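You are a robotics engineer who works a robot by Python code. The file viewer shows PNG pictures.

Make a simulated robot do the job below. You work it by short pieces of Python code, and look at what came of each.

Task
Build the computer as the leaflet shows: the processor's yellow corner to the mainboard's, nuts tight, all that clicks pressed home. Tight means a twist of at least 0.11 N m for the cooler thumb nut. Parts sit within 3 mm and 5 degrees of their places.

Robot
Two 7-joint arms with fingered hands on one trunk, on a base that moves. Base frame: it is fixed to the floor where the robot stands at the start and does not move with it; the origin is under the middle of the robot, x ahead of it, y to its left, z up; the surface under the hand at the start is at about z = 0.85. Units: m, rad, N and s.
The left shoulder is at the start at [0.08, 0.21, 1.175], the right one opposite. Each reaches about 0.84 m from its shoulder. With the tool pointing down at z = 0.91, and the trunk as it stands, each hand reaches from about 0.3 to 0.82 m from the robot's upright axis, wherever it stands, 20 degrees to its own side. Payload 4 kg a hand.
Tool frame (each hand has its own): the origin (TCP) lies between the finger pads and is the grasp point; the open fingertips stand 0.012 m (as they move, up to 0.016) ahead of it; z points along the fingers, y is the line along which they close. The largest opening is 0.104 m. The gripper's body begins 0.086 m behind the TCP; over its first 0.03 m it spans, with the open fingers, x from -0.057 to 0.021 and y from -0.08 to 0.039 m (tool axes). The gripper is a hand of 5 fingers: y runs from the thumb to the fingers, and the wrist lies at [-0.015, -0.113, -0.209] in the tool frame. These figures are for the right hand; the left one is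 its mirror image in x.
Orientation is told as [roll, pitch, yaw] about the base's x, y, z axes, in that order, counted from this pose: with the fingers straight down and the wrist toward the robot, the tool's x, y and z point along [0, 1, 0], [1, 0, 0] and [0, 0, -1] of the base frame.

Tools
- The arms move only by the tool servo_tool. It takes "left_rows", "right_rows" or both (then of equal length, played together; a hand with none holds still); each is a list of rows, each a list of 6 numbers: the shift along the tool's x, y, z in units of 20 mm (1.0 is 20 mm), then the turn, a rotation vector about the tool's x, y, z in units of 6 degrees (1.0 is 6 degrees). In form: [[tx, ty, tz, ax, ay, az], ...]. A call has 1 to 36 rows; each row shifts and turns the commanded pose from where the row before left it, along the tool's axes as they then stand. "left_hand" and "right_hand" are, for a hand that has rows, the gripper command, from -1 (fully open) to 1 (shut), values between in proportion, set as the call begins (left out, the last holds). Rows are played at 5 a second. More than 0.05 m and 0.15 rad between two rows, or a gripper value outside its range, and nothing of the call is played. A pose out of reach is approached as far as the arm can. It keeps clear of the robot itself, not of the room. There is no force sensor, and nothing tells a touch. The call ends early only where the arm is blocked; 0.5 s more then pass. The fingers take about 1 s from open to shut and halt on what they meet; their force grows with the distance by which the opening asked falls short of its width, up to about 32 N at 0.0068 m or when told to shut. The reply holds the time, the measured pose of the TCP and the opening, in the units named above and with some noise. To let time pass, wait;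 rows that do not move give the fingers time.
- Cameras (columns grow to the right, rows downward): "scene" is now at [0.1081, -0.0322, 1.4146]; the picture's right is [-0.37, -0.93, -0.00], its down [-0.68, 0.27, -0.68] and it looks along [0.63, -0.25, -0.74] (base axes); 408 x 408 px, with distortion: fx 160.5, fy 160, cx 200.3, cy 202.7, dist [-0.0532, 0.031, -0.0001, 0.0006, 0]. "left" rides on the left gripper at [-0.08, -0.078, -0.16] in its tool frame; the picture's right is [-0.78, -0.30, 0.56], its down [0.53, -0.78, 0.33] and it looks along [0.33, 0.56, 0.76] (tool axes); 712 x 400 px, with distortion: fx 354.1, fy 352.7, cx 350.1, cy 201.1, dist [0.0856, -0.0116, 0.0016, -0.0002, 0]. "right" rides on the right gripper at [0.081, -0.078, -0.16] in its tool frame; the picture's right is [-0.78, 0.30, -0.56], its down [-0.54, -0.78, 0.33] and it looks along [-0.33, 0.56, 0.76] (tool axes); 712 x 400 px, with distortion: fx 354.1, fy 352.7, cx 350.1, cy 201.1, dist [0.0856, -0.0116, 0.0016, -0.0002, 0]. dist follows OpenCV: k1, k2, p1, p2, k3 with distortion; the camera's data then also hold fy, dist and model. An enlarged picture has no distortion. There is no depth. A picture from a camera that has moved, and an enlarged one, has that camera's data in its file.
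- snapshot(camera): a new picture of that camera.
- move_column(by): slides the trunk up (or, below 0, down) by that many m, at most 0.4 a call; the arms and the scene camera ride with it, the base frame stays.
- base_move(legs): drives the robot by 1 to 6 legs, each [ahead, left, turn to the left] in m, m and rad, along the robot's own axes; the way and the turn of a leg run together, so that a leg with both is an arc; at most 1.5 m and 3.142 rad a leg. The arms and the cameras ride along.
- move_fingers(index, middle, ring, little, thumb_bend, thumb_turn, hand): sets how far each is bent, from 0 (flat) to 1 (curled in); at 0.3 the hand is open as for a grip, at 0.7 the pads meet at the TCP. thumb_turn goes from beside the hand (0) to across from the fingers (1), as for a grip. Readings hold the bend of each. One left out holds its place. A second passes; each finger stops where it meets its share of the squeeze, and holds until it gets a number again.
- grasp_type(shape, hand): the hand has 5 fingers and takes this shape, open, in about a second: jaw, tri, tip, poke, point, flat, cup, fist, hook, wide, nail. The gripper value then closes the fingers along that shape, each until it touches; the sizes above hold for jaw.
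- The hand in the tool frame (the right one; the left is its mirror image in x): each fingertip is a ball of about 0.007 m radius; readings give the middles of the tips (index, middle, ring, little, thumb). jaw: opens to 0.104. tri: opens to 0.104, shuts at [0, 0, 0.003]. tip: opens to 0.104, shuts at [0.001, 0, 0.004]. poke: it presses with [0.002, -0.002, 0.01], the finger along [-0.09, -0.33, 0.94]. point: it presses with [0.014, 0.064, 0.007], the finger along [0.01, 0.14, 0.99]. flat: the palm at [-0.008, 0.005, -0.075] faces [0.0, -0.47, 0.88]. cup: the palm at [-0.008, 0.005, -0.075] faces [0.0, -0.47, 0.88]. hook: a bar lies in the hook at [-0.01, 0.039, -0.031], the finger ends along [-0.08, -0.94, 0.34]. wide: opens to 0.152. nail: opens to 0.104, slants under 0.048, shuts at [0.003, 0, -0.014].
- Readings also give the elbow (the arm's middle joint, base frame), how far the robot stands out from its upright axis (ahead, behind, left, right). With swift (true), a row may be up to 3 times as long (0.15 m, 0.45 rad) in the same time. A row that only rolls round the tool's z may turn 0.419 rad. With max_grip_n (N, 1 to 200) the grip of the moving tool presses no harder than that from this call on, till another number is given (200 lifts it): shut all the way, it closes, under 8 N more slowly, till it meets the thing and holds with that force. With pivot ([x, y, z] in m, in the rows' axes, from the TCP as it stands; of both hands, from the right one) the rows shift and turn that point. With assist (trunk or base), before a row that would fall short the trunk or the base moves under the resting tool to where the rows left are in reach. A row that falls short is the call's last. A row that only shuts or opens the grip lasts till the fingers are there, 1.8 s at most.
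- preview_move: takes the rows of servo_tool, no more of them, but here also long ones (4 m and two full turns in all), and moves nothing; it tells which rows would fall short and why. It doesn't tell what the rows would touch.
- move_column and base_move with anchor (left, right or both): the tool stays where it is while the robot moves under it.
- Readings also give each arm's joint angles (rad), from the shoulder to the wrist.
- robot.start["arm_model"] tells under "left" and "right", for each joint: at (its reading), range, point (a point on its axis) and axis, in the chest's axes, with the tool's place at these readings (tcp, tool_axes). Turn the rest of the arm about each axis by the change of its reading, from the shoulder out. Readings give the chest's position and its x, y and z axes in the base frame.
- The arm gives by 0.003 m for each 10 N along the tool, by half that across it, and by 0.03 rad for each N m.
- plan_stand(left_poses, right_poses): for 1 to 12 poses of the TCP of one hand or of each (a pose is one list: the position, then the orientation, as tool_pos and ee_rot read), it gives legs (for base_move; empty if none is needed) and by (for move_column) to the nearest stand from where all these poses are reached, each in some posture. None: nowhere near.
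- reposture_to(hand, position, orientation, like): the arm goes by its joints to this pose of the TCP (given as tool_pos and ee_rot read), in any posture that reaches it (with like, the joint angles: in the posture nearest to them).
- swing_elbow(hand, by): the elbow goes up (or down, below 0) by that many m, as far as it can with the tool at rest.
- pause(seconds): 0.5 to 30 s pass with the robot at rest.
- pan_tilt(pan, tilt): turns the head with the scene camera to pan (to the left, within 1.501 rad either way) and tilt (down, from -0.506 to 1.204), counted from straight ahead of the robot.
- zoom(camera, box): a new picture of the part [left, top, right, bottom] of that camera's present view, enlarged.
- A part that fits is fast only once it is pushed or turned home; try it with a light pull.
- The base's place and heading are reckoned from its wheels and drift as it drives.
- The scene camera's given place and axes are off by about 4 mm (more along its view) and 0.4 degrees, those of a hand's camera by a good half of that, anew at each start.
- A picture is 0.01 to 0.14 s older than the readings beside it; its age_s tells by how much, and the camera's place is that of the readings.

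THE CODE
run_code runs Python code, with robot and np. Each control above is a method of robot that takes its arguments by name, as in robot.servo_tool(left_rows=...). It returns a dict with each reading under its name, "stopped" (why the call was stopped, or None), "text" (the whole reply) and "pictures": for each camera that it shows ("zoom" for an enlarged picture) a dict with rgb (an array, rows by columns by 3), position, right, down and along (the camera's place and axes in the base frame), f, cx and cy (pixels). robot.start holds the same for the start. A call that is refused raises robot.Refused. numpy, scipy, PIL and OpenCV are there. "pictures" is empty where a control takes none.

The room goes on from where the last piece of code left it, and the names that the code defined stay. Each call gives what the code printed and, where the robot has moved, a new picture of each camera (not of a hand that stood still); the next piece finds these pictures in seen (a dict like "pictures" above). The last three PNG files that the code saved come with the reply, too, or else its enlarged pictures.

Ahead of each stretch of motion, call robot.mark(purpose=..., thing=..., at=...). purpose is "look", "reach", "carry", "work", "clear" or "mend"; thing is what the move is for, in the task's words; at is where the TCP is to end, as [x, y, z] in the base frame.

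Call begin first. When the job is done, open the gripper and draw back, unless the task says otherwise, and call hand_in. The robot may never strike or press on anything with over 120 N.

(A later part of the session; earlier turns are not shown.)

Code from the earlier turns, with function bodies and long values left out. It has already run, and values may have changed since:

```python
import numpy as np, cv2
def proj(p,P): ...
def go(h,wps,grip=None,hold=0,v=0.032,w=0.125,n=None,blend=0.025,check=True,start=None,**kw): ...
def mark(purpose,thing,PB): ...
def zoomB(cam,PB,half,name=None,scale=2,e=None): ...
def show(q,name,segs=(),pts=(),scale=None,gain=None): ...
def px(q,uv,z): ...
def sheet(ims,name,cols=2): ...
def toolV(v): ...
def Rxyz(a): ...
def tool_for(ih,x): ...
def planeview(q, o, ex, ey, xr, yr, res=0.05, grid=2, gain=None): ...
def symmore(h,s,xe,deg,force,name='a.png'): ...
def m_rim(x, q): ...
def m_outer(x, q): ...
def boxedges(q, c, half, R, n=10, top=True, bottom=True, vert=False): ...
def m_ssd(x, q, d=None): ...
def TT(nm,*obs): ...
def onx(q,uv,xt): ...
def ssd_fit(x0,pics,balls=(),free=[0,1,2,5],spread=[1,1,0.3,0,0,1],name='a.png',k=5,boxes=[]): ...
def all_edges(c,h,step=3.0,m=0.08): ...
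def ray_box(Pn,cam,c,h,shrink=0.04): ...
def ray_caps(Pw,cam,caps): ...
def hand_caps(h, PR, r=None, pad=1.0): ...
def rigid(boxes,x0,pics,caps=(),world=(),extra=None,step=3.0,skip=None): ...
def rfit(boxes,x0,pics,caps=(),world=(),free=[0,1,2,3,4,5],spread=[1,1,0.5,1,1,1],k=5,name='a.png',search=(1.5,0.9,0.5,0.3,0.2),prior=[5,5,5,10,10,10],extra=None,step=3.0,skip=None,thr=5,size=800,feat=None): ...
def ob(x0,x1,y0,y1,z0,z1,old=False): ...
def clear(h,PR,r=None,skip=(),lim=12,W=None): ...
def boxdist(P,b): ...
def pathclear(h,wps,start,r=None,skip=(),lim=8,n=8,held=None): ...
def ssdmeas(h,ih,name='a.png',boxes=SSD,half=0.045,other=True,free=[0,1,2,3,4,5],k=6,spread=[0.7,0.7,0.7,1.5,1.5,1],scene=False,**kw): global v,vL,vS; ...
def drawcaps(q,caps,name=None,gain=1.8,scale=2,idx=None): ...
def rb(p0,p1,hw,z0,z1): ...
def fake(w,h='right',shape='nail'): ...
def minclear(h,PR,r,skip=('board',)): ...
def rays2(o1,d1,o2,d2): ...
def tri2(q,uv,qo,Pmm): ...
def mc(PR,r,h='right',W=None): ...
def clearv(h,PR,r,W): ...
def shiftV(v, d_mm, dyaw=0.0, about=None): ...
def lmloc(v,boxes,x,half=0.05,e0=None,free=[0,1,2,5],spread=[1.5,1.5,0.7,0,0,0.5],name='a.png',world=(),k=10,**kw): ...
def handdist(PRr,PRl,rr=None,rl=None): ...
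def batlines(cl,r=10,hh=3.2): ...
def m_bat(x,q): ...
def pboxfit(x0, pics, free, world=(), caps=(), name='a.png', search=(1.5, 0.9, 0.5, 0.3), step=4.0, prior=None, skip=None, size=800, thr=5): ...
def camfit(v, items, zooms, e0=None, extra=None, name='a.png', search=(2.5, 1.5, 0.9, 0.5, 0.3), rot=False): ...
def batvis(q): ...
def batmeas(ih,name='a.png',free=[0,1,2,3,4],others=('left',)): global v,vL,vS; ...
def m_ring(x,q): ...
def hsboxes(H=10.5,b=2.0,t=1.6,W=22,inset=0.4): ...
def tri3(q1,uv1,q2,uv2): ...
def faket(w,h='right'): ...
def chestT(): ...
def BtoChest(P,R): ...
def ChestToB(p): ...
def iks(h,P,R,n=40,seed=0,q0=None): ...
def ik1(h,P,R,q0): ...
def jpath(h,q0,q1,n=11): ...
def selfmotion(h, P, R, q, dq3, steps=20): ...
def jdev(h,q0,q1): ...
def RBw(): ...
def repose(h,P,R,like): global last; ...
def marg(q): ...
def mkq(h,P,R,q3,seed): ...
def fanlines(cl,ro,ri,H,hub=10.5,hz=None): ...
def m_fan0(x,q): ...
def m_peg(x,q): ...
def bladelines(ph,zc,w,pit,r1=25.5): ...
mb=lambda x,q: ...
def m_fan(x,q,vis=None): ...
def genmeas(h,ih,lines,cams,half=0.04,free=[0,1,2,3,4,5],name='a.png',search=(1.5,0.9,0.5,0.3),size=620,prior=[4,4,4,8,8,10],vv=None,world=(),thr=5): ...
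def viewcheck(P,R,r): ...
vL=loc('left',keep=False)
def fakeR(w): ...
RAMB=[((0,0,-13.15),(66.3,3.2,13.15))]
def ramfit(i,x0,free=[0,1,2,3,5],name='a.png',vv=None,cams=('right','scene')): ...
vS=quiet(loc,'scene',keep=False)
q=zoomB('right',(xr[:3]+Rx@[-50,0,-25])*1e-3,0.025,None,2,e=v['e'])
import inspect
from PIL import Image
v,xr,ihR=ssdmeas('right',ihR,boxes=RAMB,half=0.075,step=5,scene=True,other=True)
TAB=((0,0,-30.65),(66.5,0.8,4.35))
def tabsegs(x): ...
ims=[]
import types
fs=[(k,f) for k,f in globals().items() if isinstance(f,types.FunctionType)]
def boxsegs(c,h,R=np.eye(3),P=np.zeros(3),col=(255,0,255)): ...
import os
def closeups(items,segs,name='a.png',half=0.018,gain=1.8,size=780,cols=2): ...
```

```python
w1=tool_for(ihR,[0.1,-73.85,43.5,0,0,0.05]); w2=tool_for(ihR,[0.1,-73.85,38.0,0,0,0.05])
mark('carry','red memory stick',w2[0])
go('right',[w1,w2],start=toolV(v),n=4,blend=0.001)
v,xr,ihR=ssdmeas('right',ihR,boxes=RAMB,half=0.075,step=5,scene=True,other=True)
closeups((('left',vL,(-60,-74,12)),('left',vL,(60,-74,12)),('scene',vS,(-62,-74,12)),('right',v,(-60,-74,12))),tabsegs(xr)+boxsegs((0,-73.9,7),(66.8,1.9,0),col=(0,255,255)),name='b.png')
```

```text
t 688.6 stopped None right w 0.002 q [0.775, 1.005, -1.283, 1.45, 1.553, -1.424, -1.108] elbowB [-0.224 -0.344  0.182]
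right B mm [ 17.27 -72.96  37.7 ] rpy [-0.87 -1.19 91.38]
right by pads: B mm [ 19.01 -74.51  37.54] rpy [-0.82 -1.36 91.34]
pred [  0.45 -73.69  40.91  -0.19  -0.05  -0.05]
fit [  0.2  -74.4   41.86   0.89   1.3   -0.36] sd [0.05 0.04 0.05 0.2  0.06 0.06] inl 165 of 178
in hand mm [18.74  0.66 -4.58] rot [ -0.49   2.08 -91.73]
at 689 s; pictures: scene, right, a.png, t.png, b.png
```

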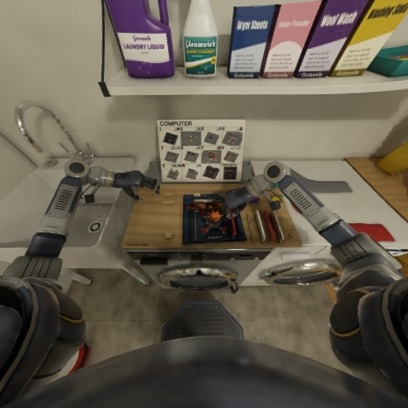

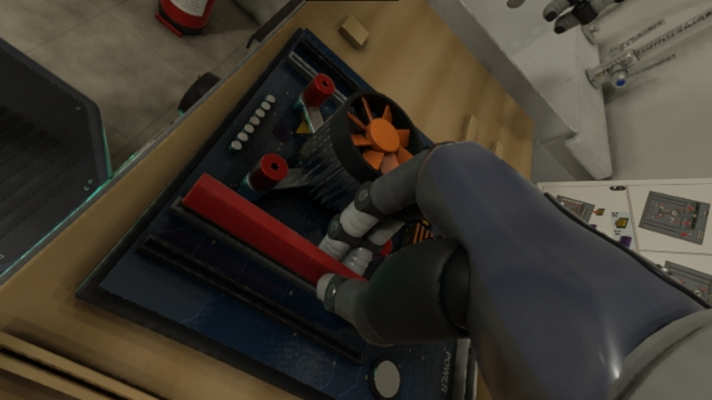

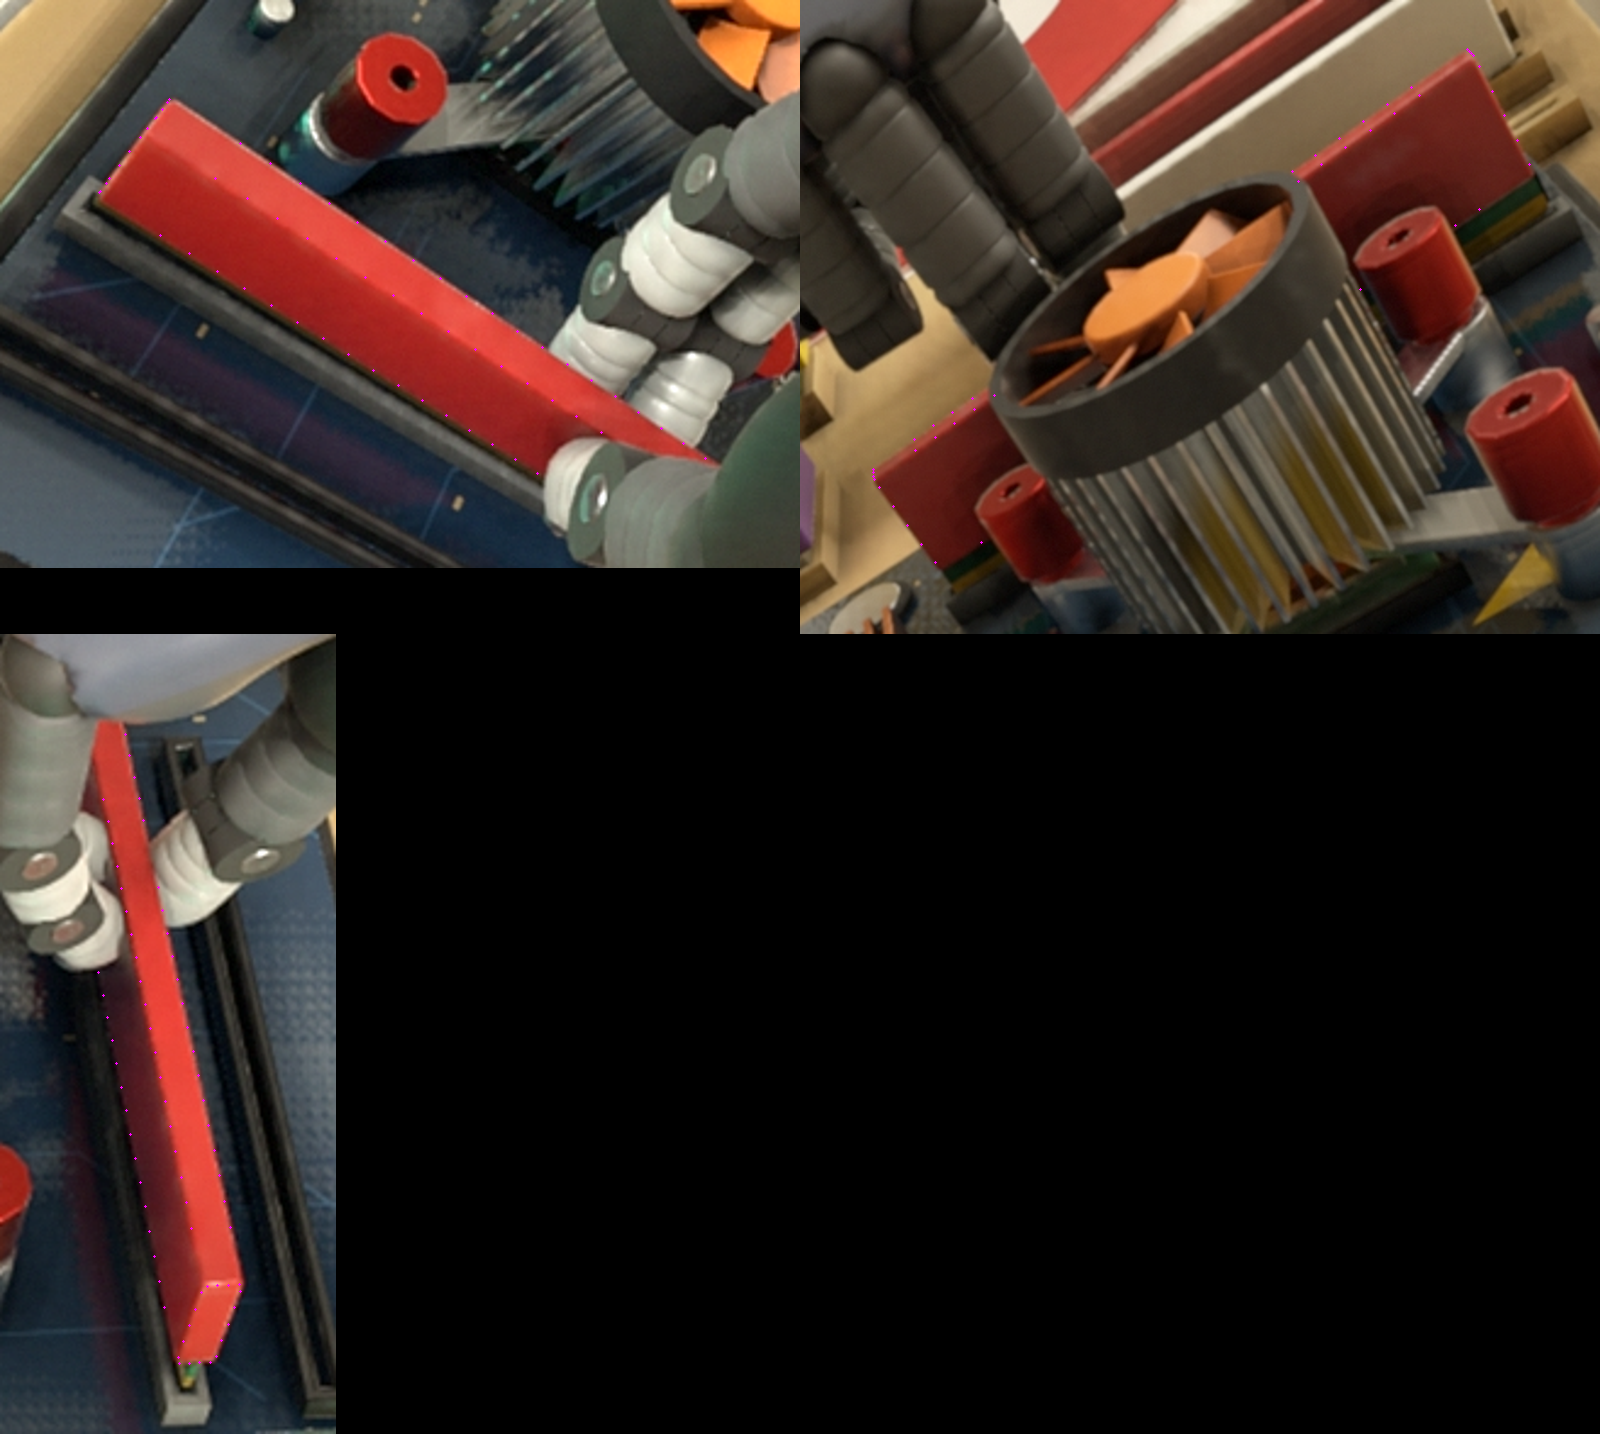

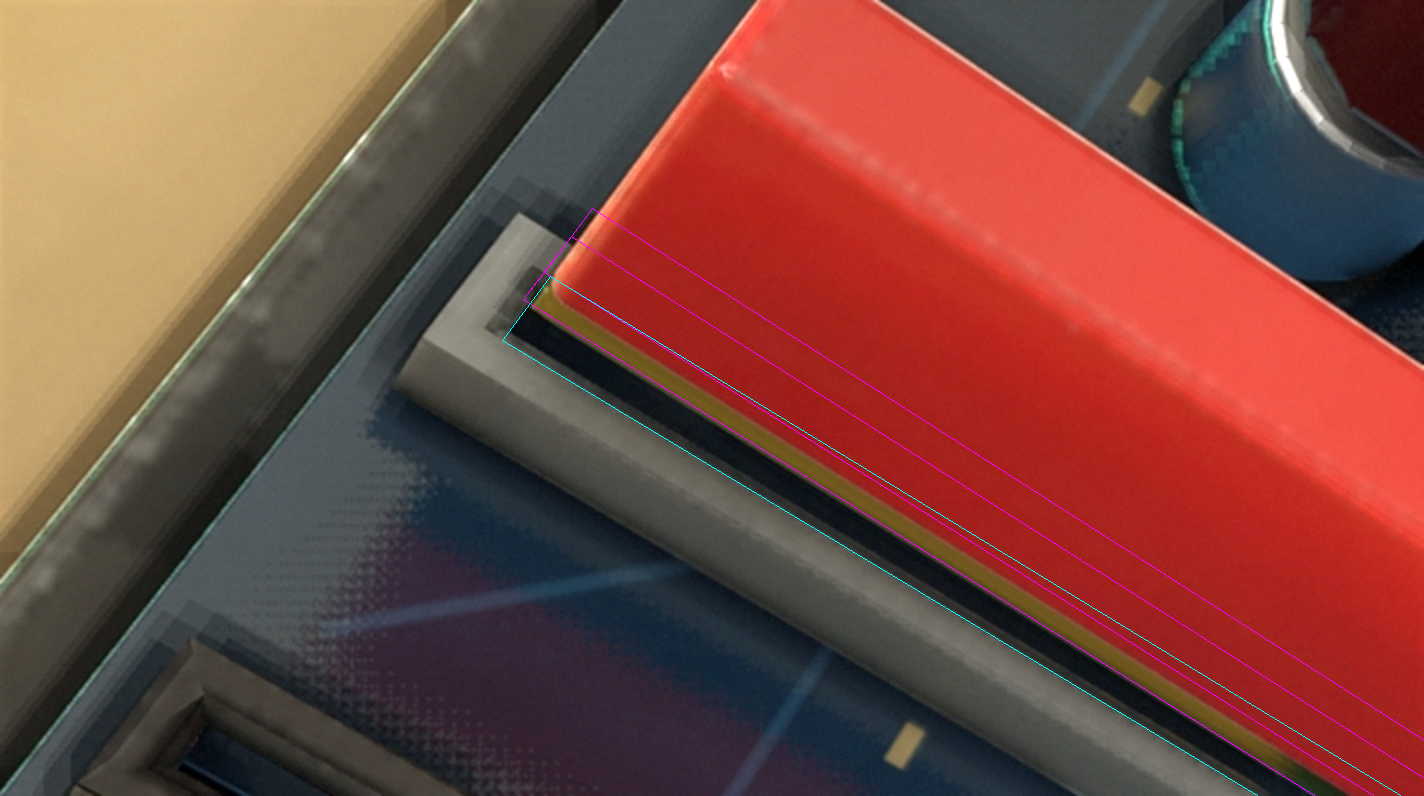

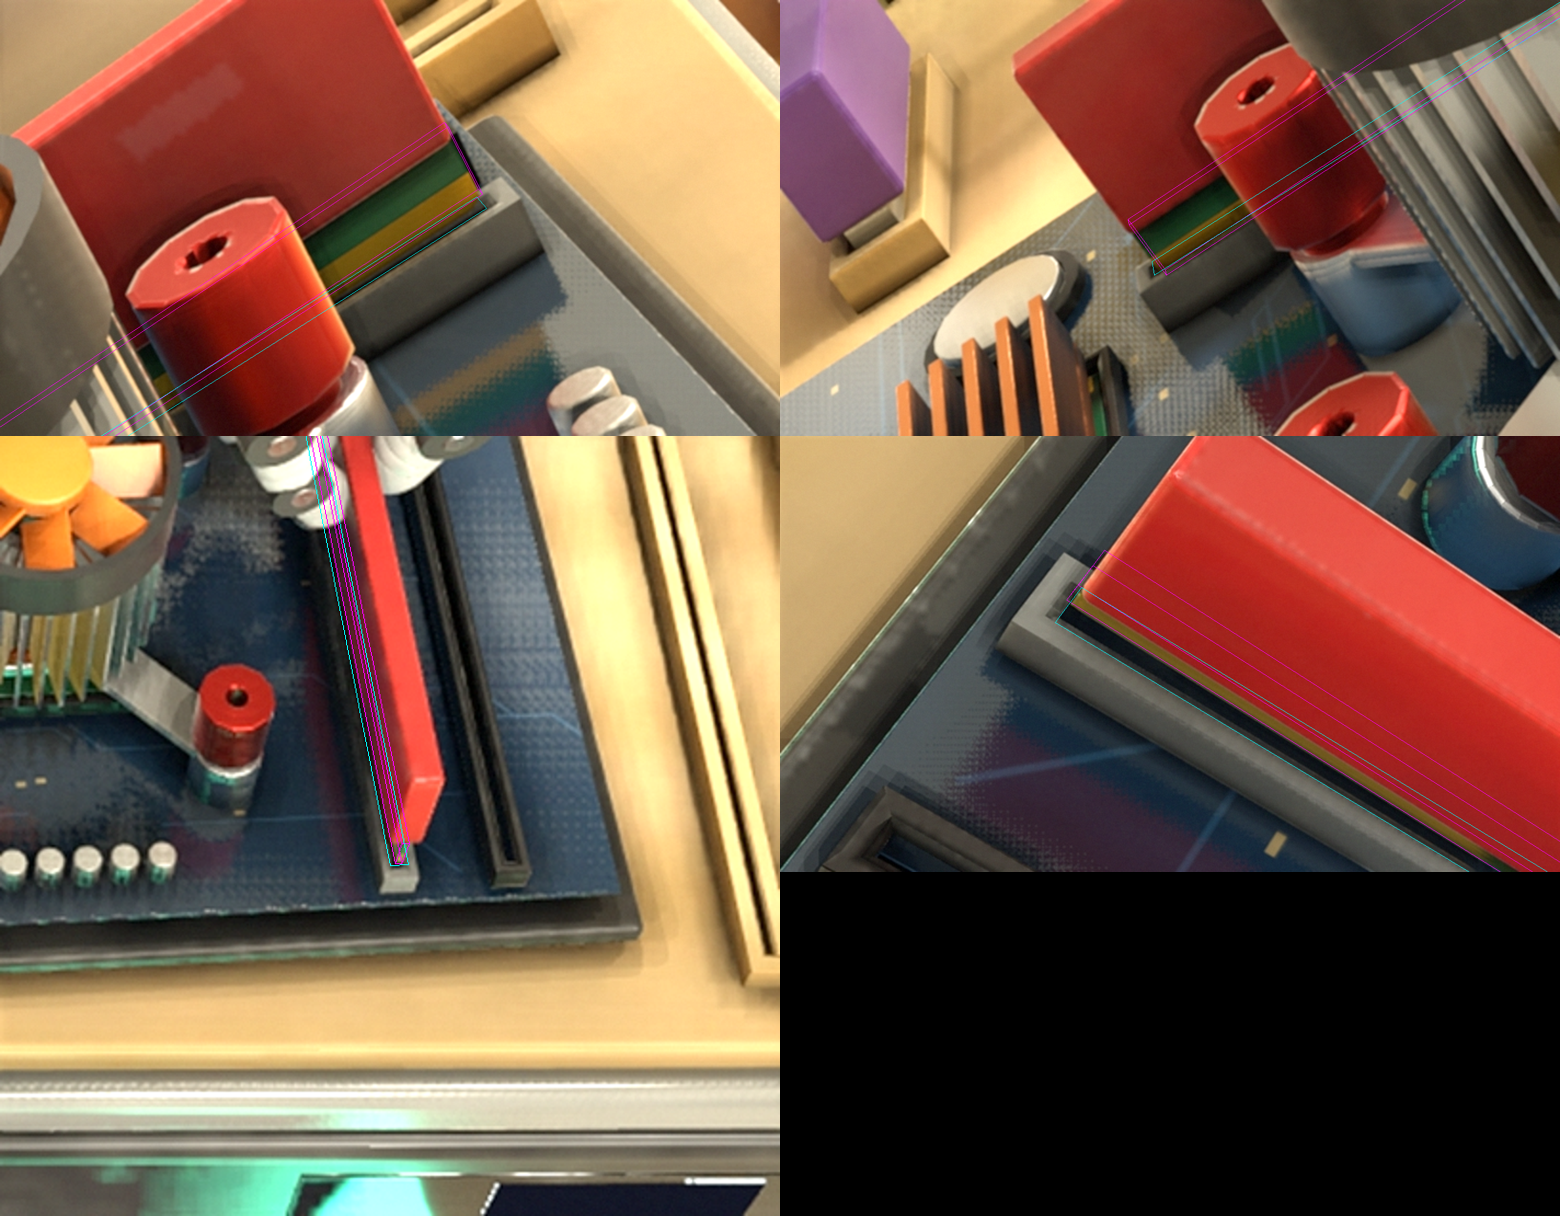

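```python
ims=[]
for cam,vv,y0 in (('right',v,-97.9),('scene',vS,-97.9),('scene',vS,73.9),('left',vL,73.9),('left',vL,97.9),('right',v,-73.9),('scene',vS,-73.9)):
    row=[]
    for xc in (-45,0,45):
        q=zoomB(cam,np.array([xc,y0,7])*1e-3,0.026,None,2,e=vv['e'])
        im=planeview(q,np.array([xc,y0,7.0]),np.array([1.,0,0]),np.array([0,1.,0]),(-25,25),(-7,7),res=0.1,grid=100,gain=2.5)
        row.append(np.array(im))
    ims.append(np.concatenate(row,1))
print([i.shape for i in ims])
Image.fromarray(np.concatenate(ims,0)).save('a.png')
```

```text
[(140, 1500, 3), (140, 1500, 3), (140, 1500, 3), (140, 1500, 3), (140, 1500, 3), (140, 1500, 3), (140, 1500, 3)]
at 689 s; pictures: a.png
```

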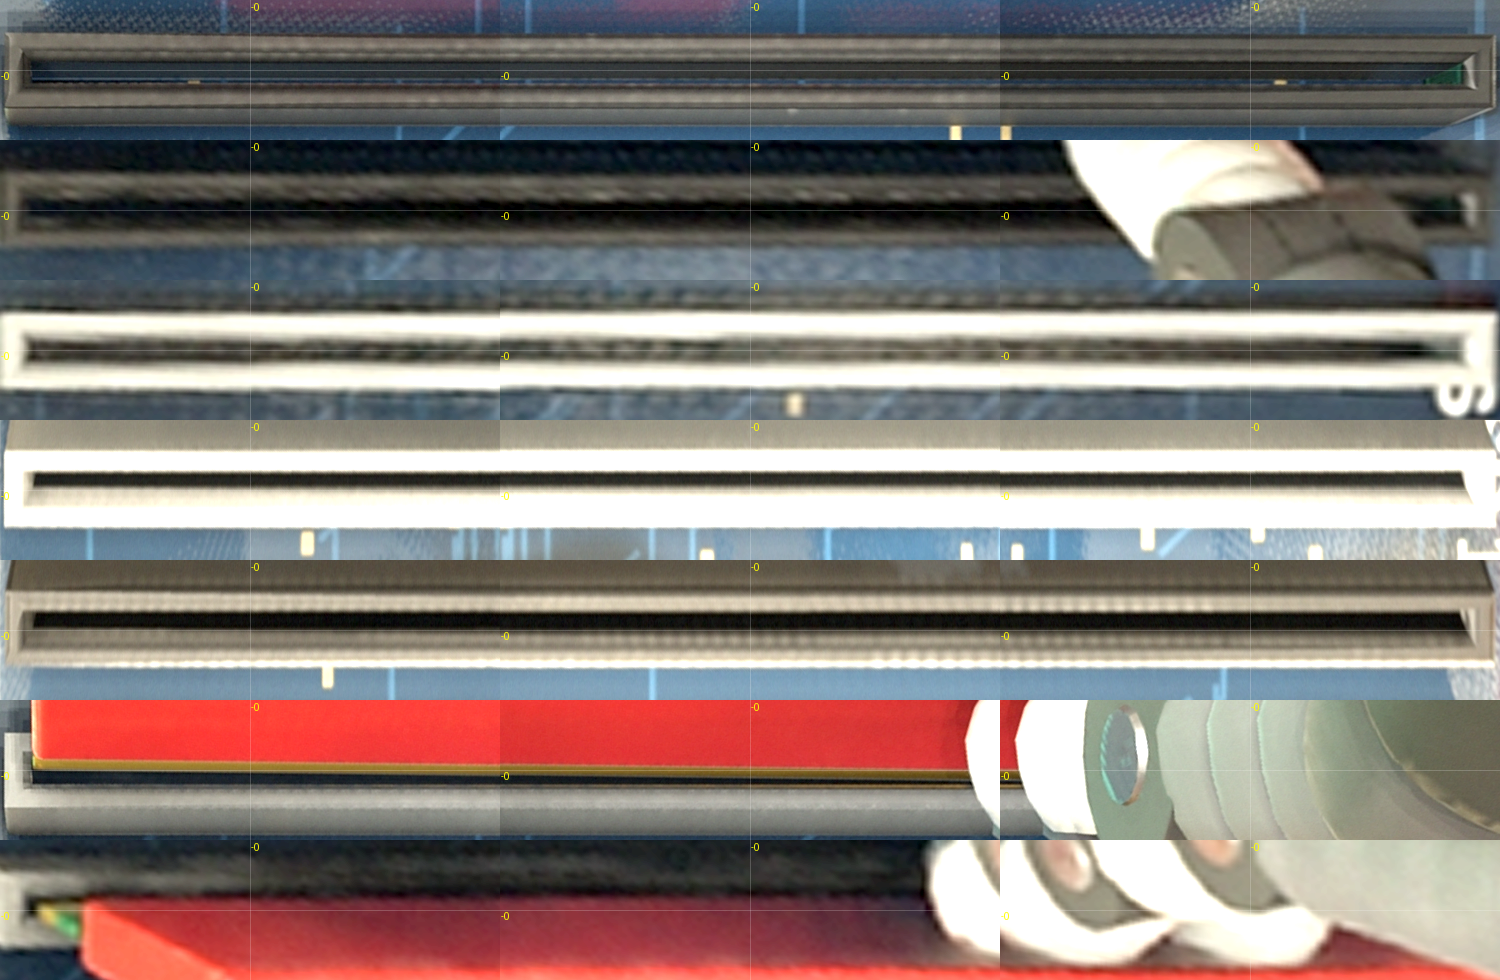

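```python
w2=tool_for(ihR,[0.1,-74.0,37.8,0.3,0.3,-0.1])
mark('work','red memory stick',w2[0])
go('right',[w2],start=toolV(v),n=4,grip=1,max_grip_n=24)
v,xr,ihR=ssdmeas('right',ihR,boxes=RAMB,half=0.075,step=5,scene=True,other=True,name='/tmp/a.png')
closeups((('left',vL,(-60,-74,12)),('left',vL,(60,-74,12)),('scene',vS,(-62,-74,12)),('right',v,(-60,-74,12))),tabsegs(xr)+boxsegs((0,-73.9,7),(66.8,1.9,0),col=(0,255,255)),name='b.png')
```

```text
t 689.6 stopped None right w 0.0022 q [0.78, 1.0, -1.288, 1.463, 1.538, -1.415, -1.117] elbowB [-0.224 -0.345  0.181]
right B mm [ 18.32 -72.2   35.65] rpy [-1.97 -0.93 91.72]
right by pads: B mm [ 19.03 -73.87  35.46] rpy [-1.9  -0.95 91.65]
pred [  0.14 -73.82  39.42   0.51   0.21  -0.07]
fit [  0.79 -73.84  40.7    0.12   2.33  -0.4 ] sd [0.05 0.04 0.05 0.18 0.06 0.06] inl 157 of 184
in hand mm [18.05  0.64 -5.83] rot [ -0.9    4.2  -92.09]
at 690 s; pictures: scene, a.png, t.png, b.png
```

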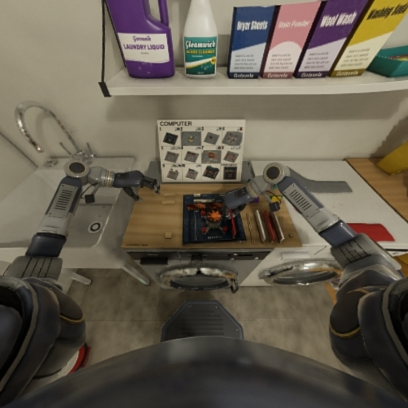

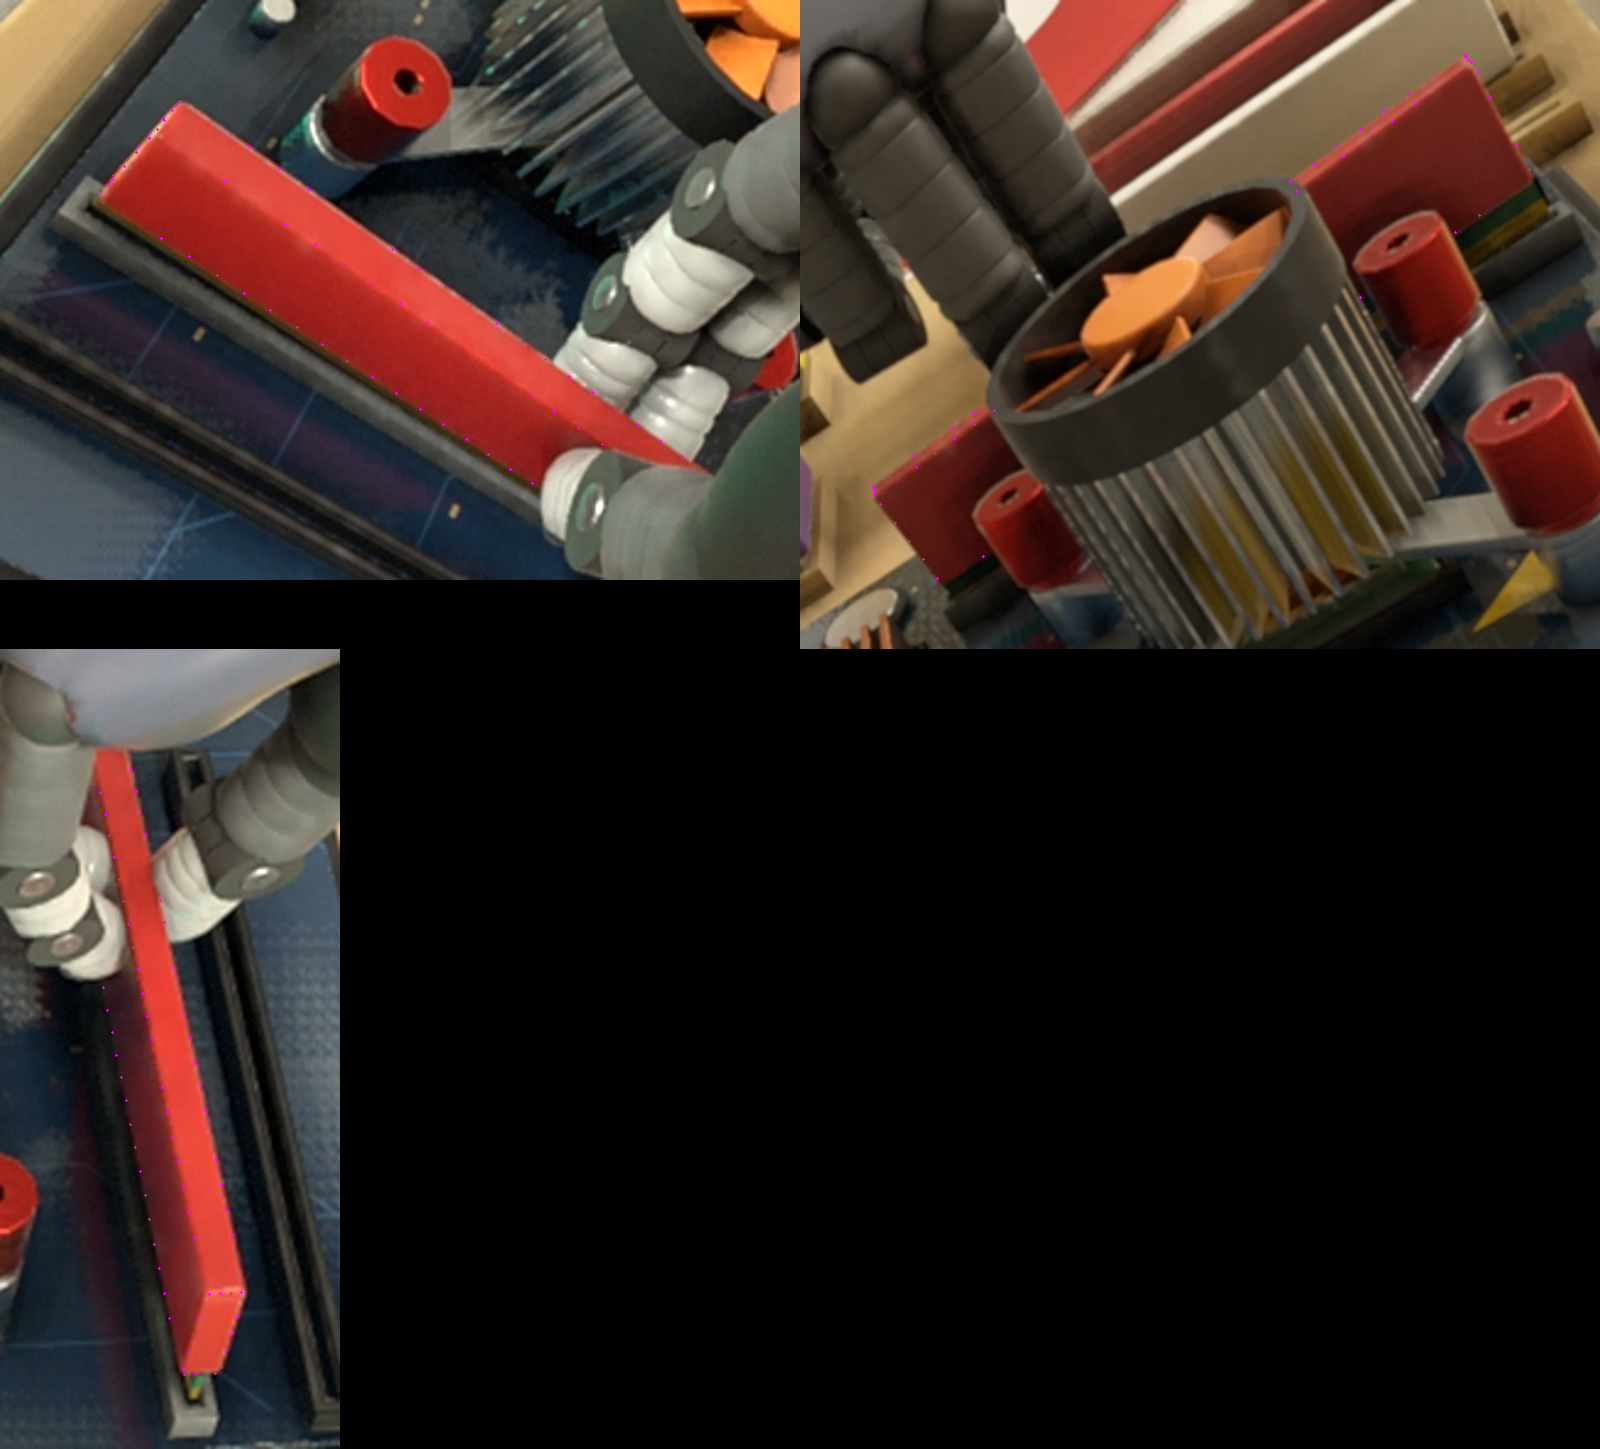

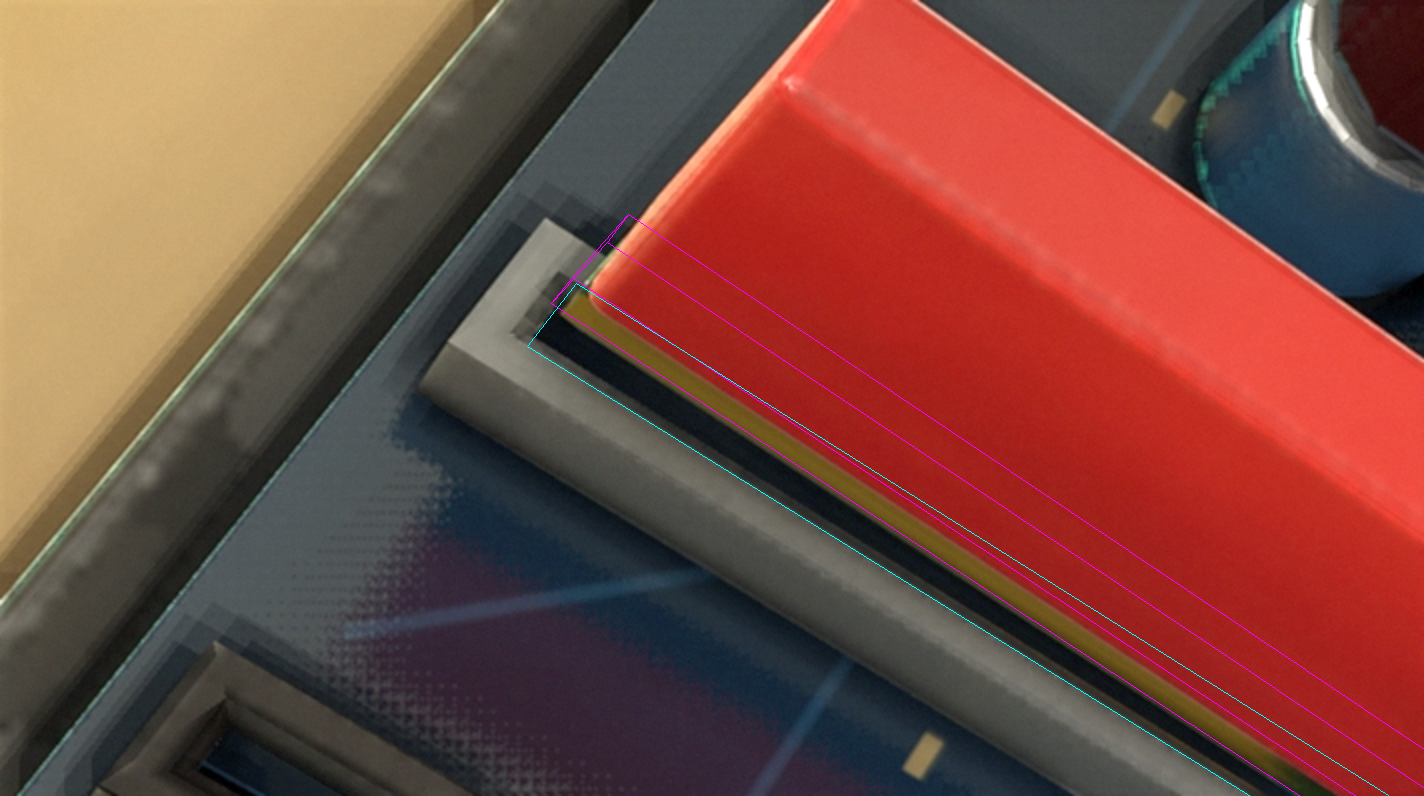

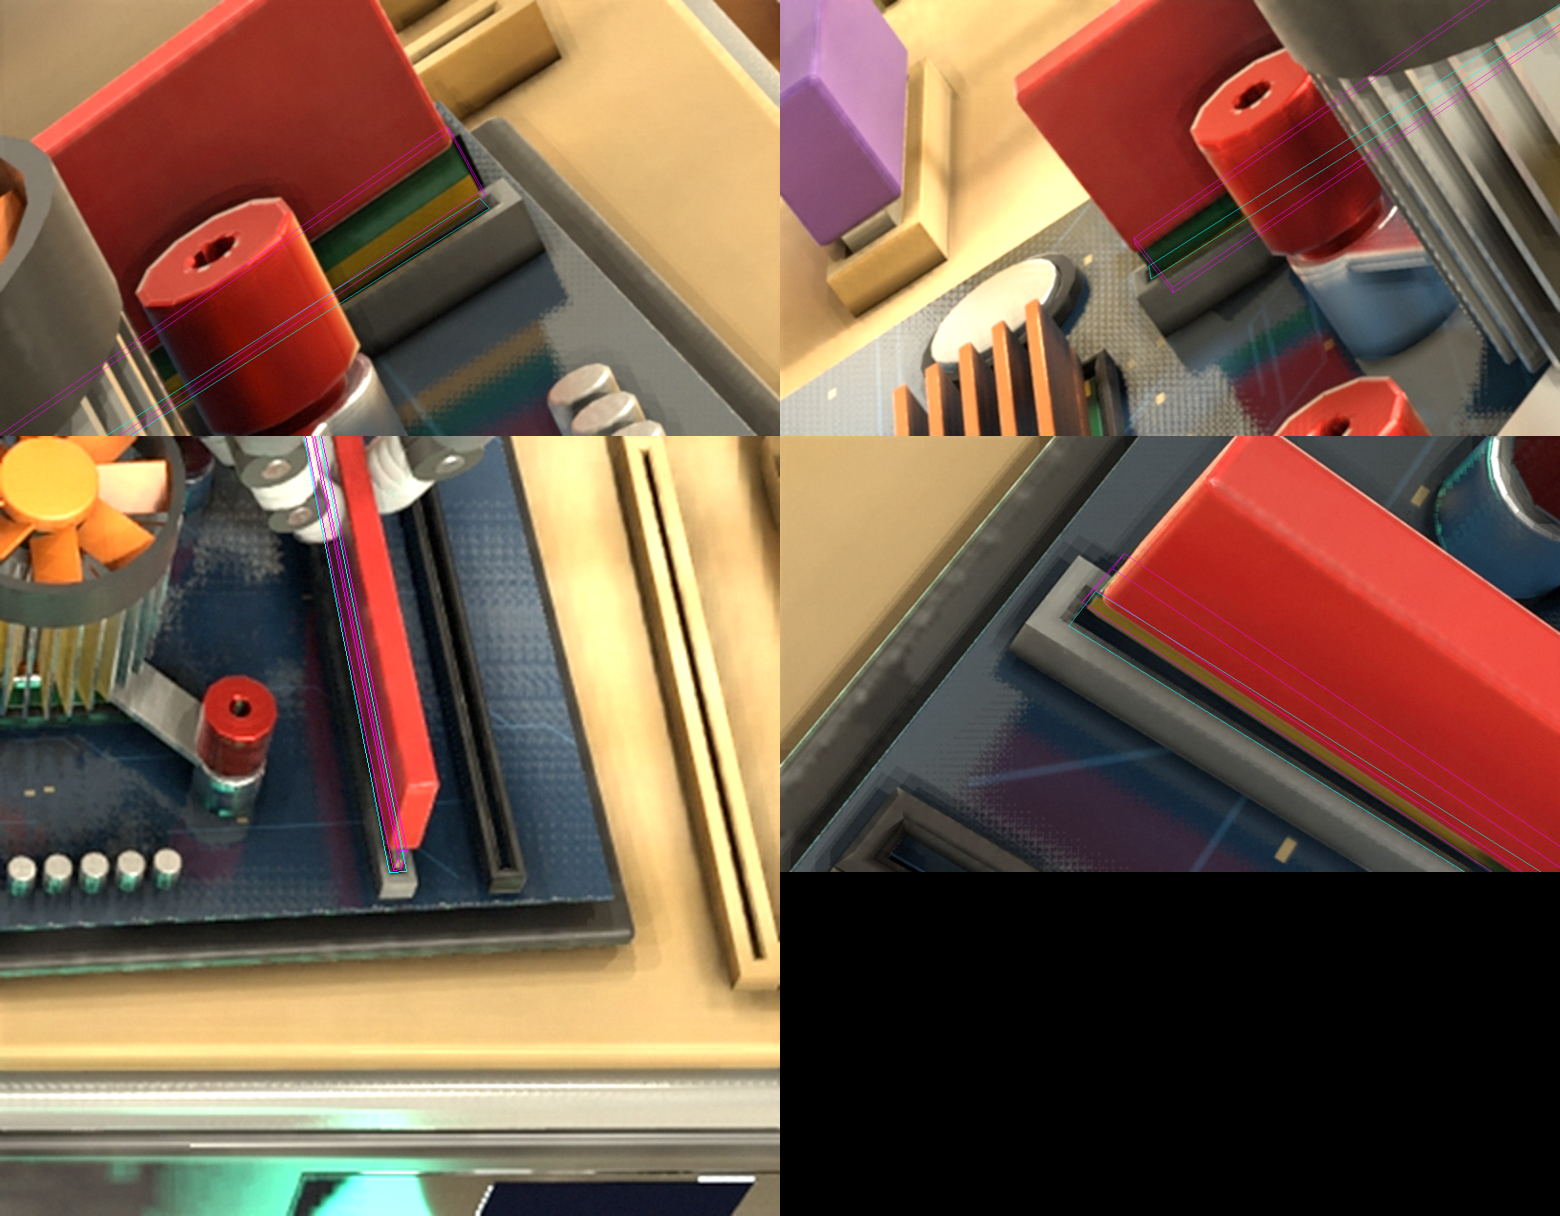

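```python
ims=[];QQ={}
for cam,vv in (('left',vL),('right',v),('scene',vS)):
    q=zoomB(cam,np.array([-65,-74,8])*1e-3,0.008,None,2,e=vv['e']); QQ[cam]=q
    # crop about the corner
    uv=proj(q,np.array([[-66,-73.9,8]])*1e-3)
    uv=np.array(uv).reshape(-1)[:2]
    a=np.clip(q['rgb'].astype(float)*2.0,0,255).astype(np.uint8); im=Image.fromarray(a)
    f=q['f']; d=np.linalg.norm(np.array(q['position'])-np.array([-66,-73.9,8])*1e-3); r=f*0.009/d
    print(cam,uv,r,np.round(np.array(q['position'])*1e3))
    ims.append(im.crop((int(uv[0]-r),int(uv[1]-r),int(uv[0]+r),int(uv[1]+r))).resize((750,750),Image.BICUBIC))
sheet(ims,'a.png',2)
```

```text
left [378.8425 181.126 ] 61.2007424498306 [-20. 375. 214.]
right [346.6143 160.056 ] 151.77179976661986 [ -65. -154.  192.]
scene [208.236  210.1126] 21.21084897738763 [-341.   69.  580.]
at 690 s; pictures: a.png
```

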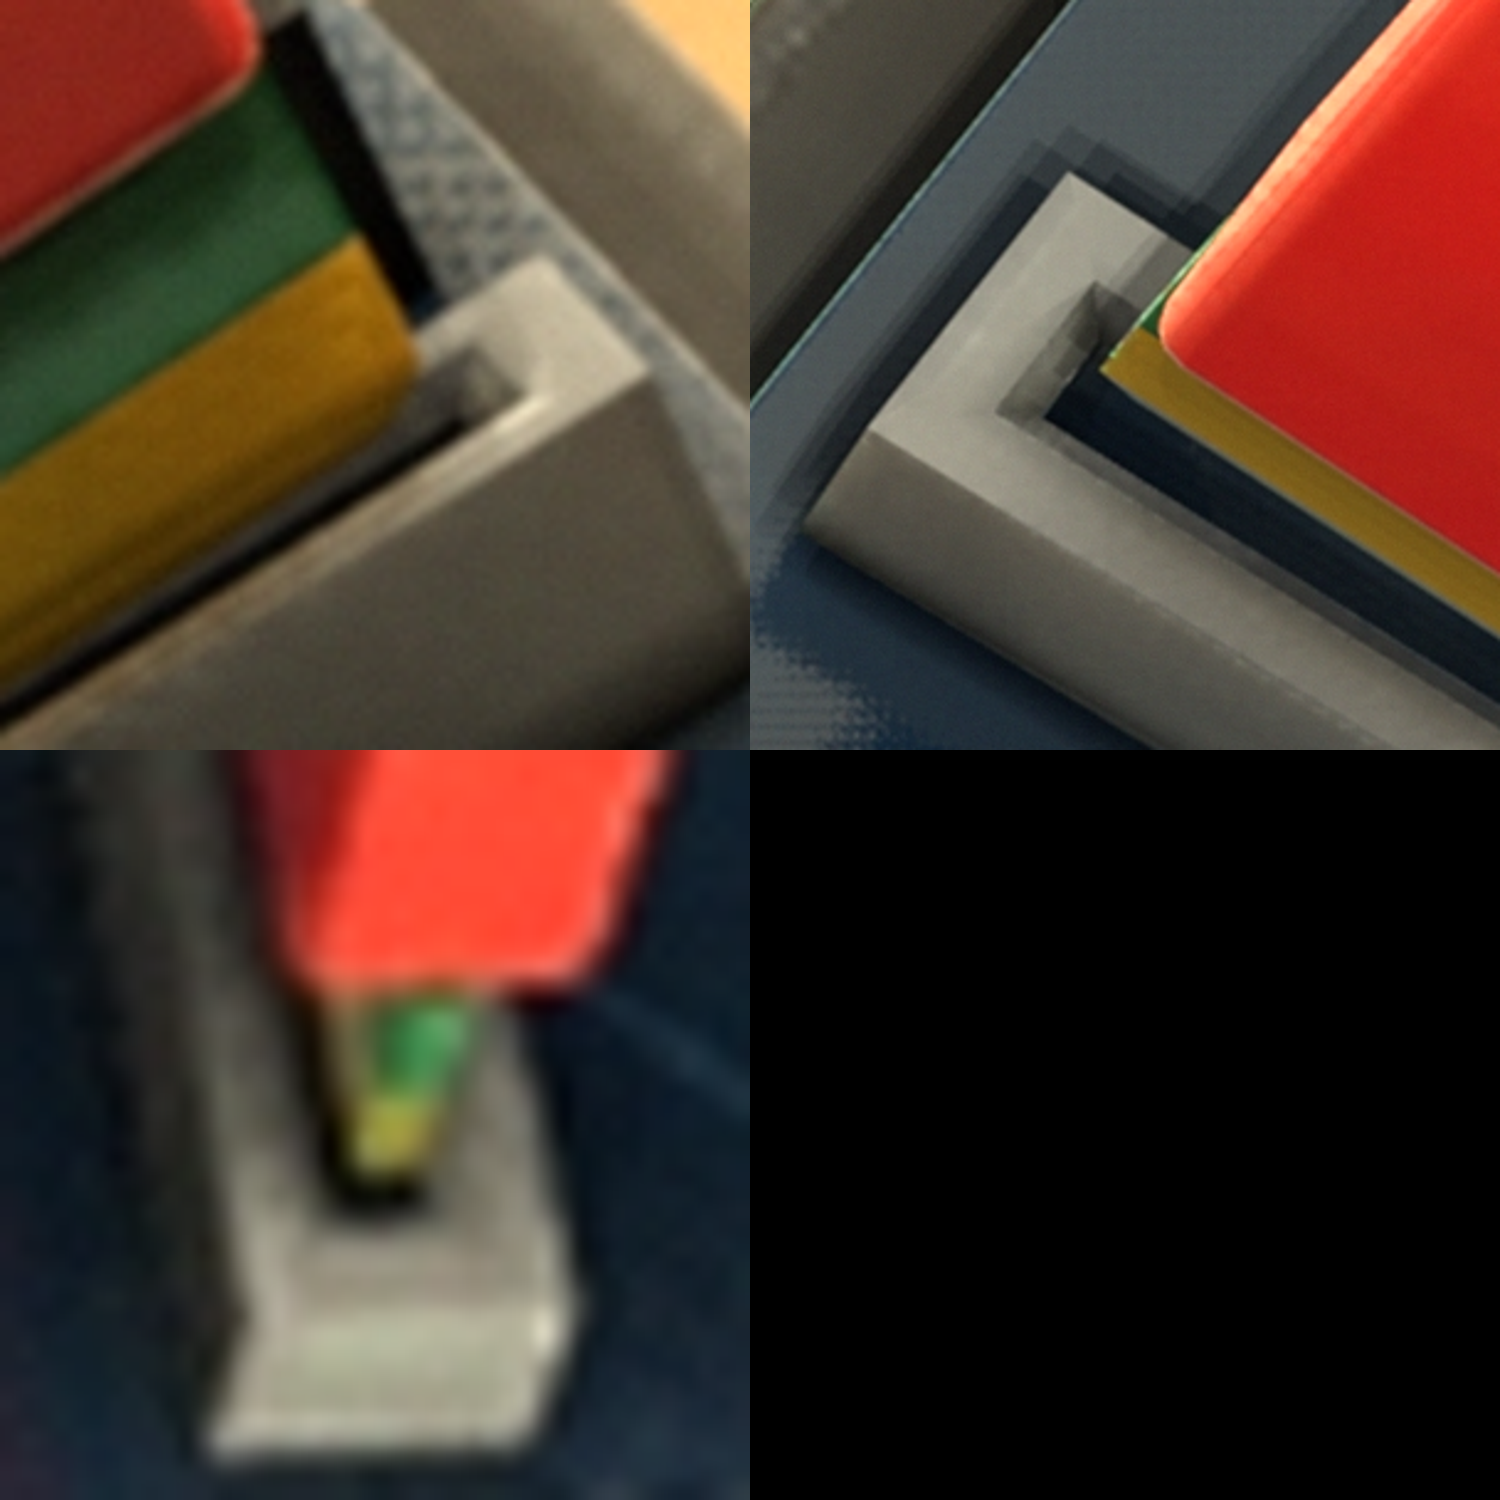

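```python
w2=tool_for(ihR,[0.2,-73.9,37.5,0.0,-0.3,0.0])
print((w2[0]-toolV(v)[0])*1e3)
mark('work','red memory stick',w2[0])
go('right',[w2],start=toolV(v),n=4,grip=1,max_grip_n=32)
v,xr,ihR=ssdmeas('right',ihR,boxes=RAMB,half=0.075,step=5,scene=True,other=True,name='/tmp/a.png')
closeups((('left',vL,(-60,-74,12)),('left',vL,(60,-74,12)),('scene',vS,(-62,-74,12)),('right',v,(-60,-74,12))),tabsegs(xr)+boxsegs((0,-73.9,7),(66.8,1.9,0),col=(0,255,255)),name='b.png')
os.remove('/tmp/a.png');os.remove('/tmp/t.png')
print('ends',xr[2]+66.5*np.sin(np.radians(xr[4])),xr[2]-66.5*np.sin(np.radians(xr[4])))
```

```text
[-0.3684  0.0571 -2.3557]
t 690.5 stopped None right w 0.0023 q [0.805, 0.981, -1.297, 1.501, 1.51, -1.393, -1.136] elbowB [-0.233 -0.344  0.178]
right B mm [ 16.37 -72.2   34.18] rpy [-4.53 -0.75 92.2 ]
right by pads: B mm [ 18.74 -74.07  34.11] rpy [-4.25 -0.7  92.34]
pred [  0.3  -74.23  38.59  -0.05  -0.03   0.25]
fit [  1.37 -73.67  39.76  -0.27   3.03  -0.35] sd [0.04 0.04 0.05 0.19 0.06 0.06] inl 163 of 181
in hand mm [16.87  1.18 -6.91] rot [ -1.17   7.25 -92.74]
ends 43.279869080771256 36.23965604038444
at 691 s; pictures: scene, b.png
```

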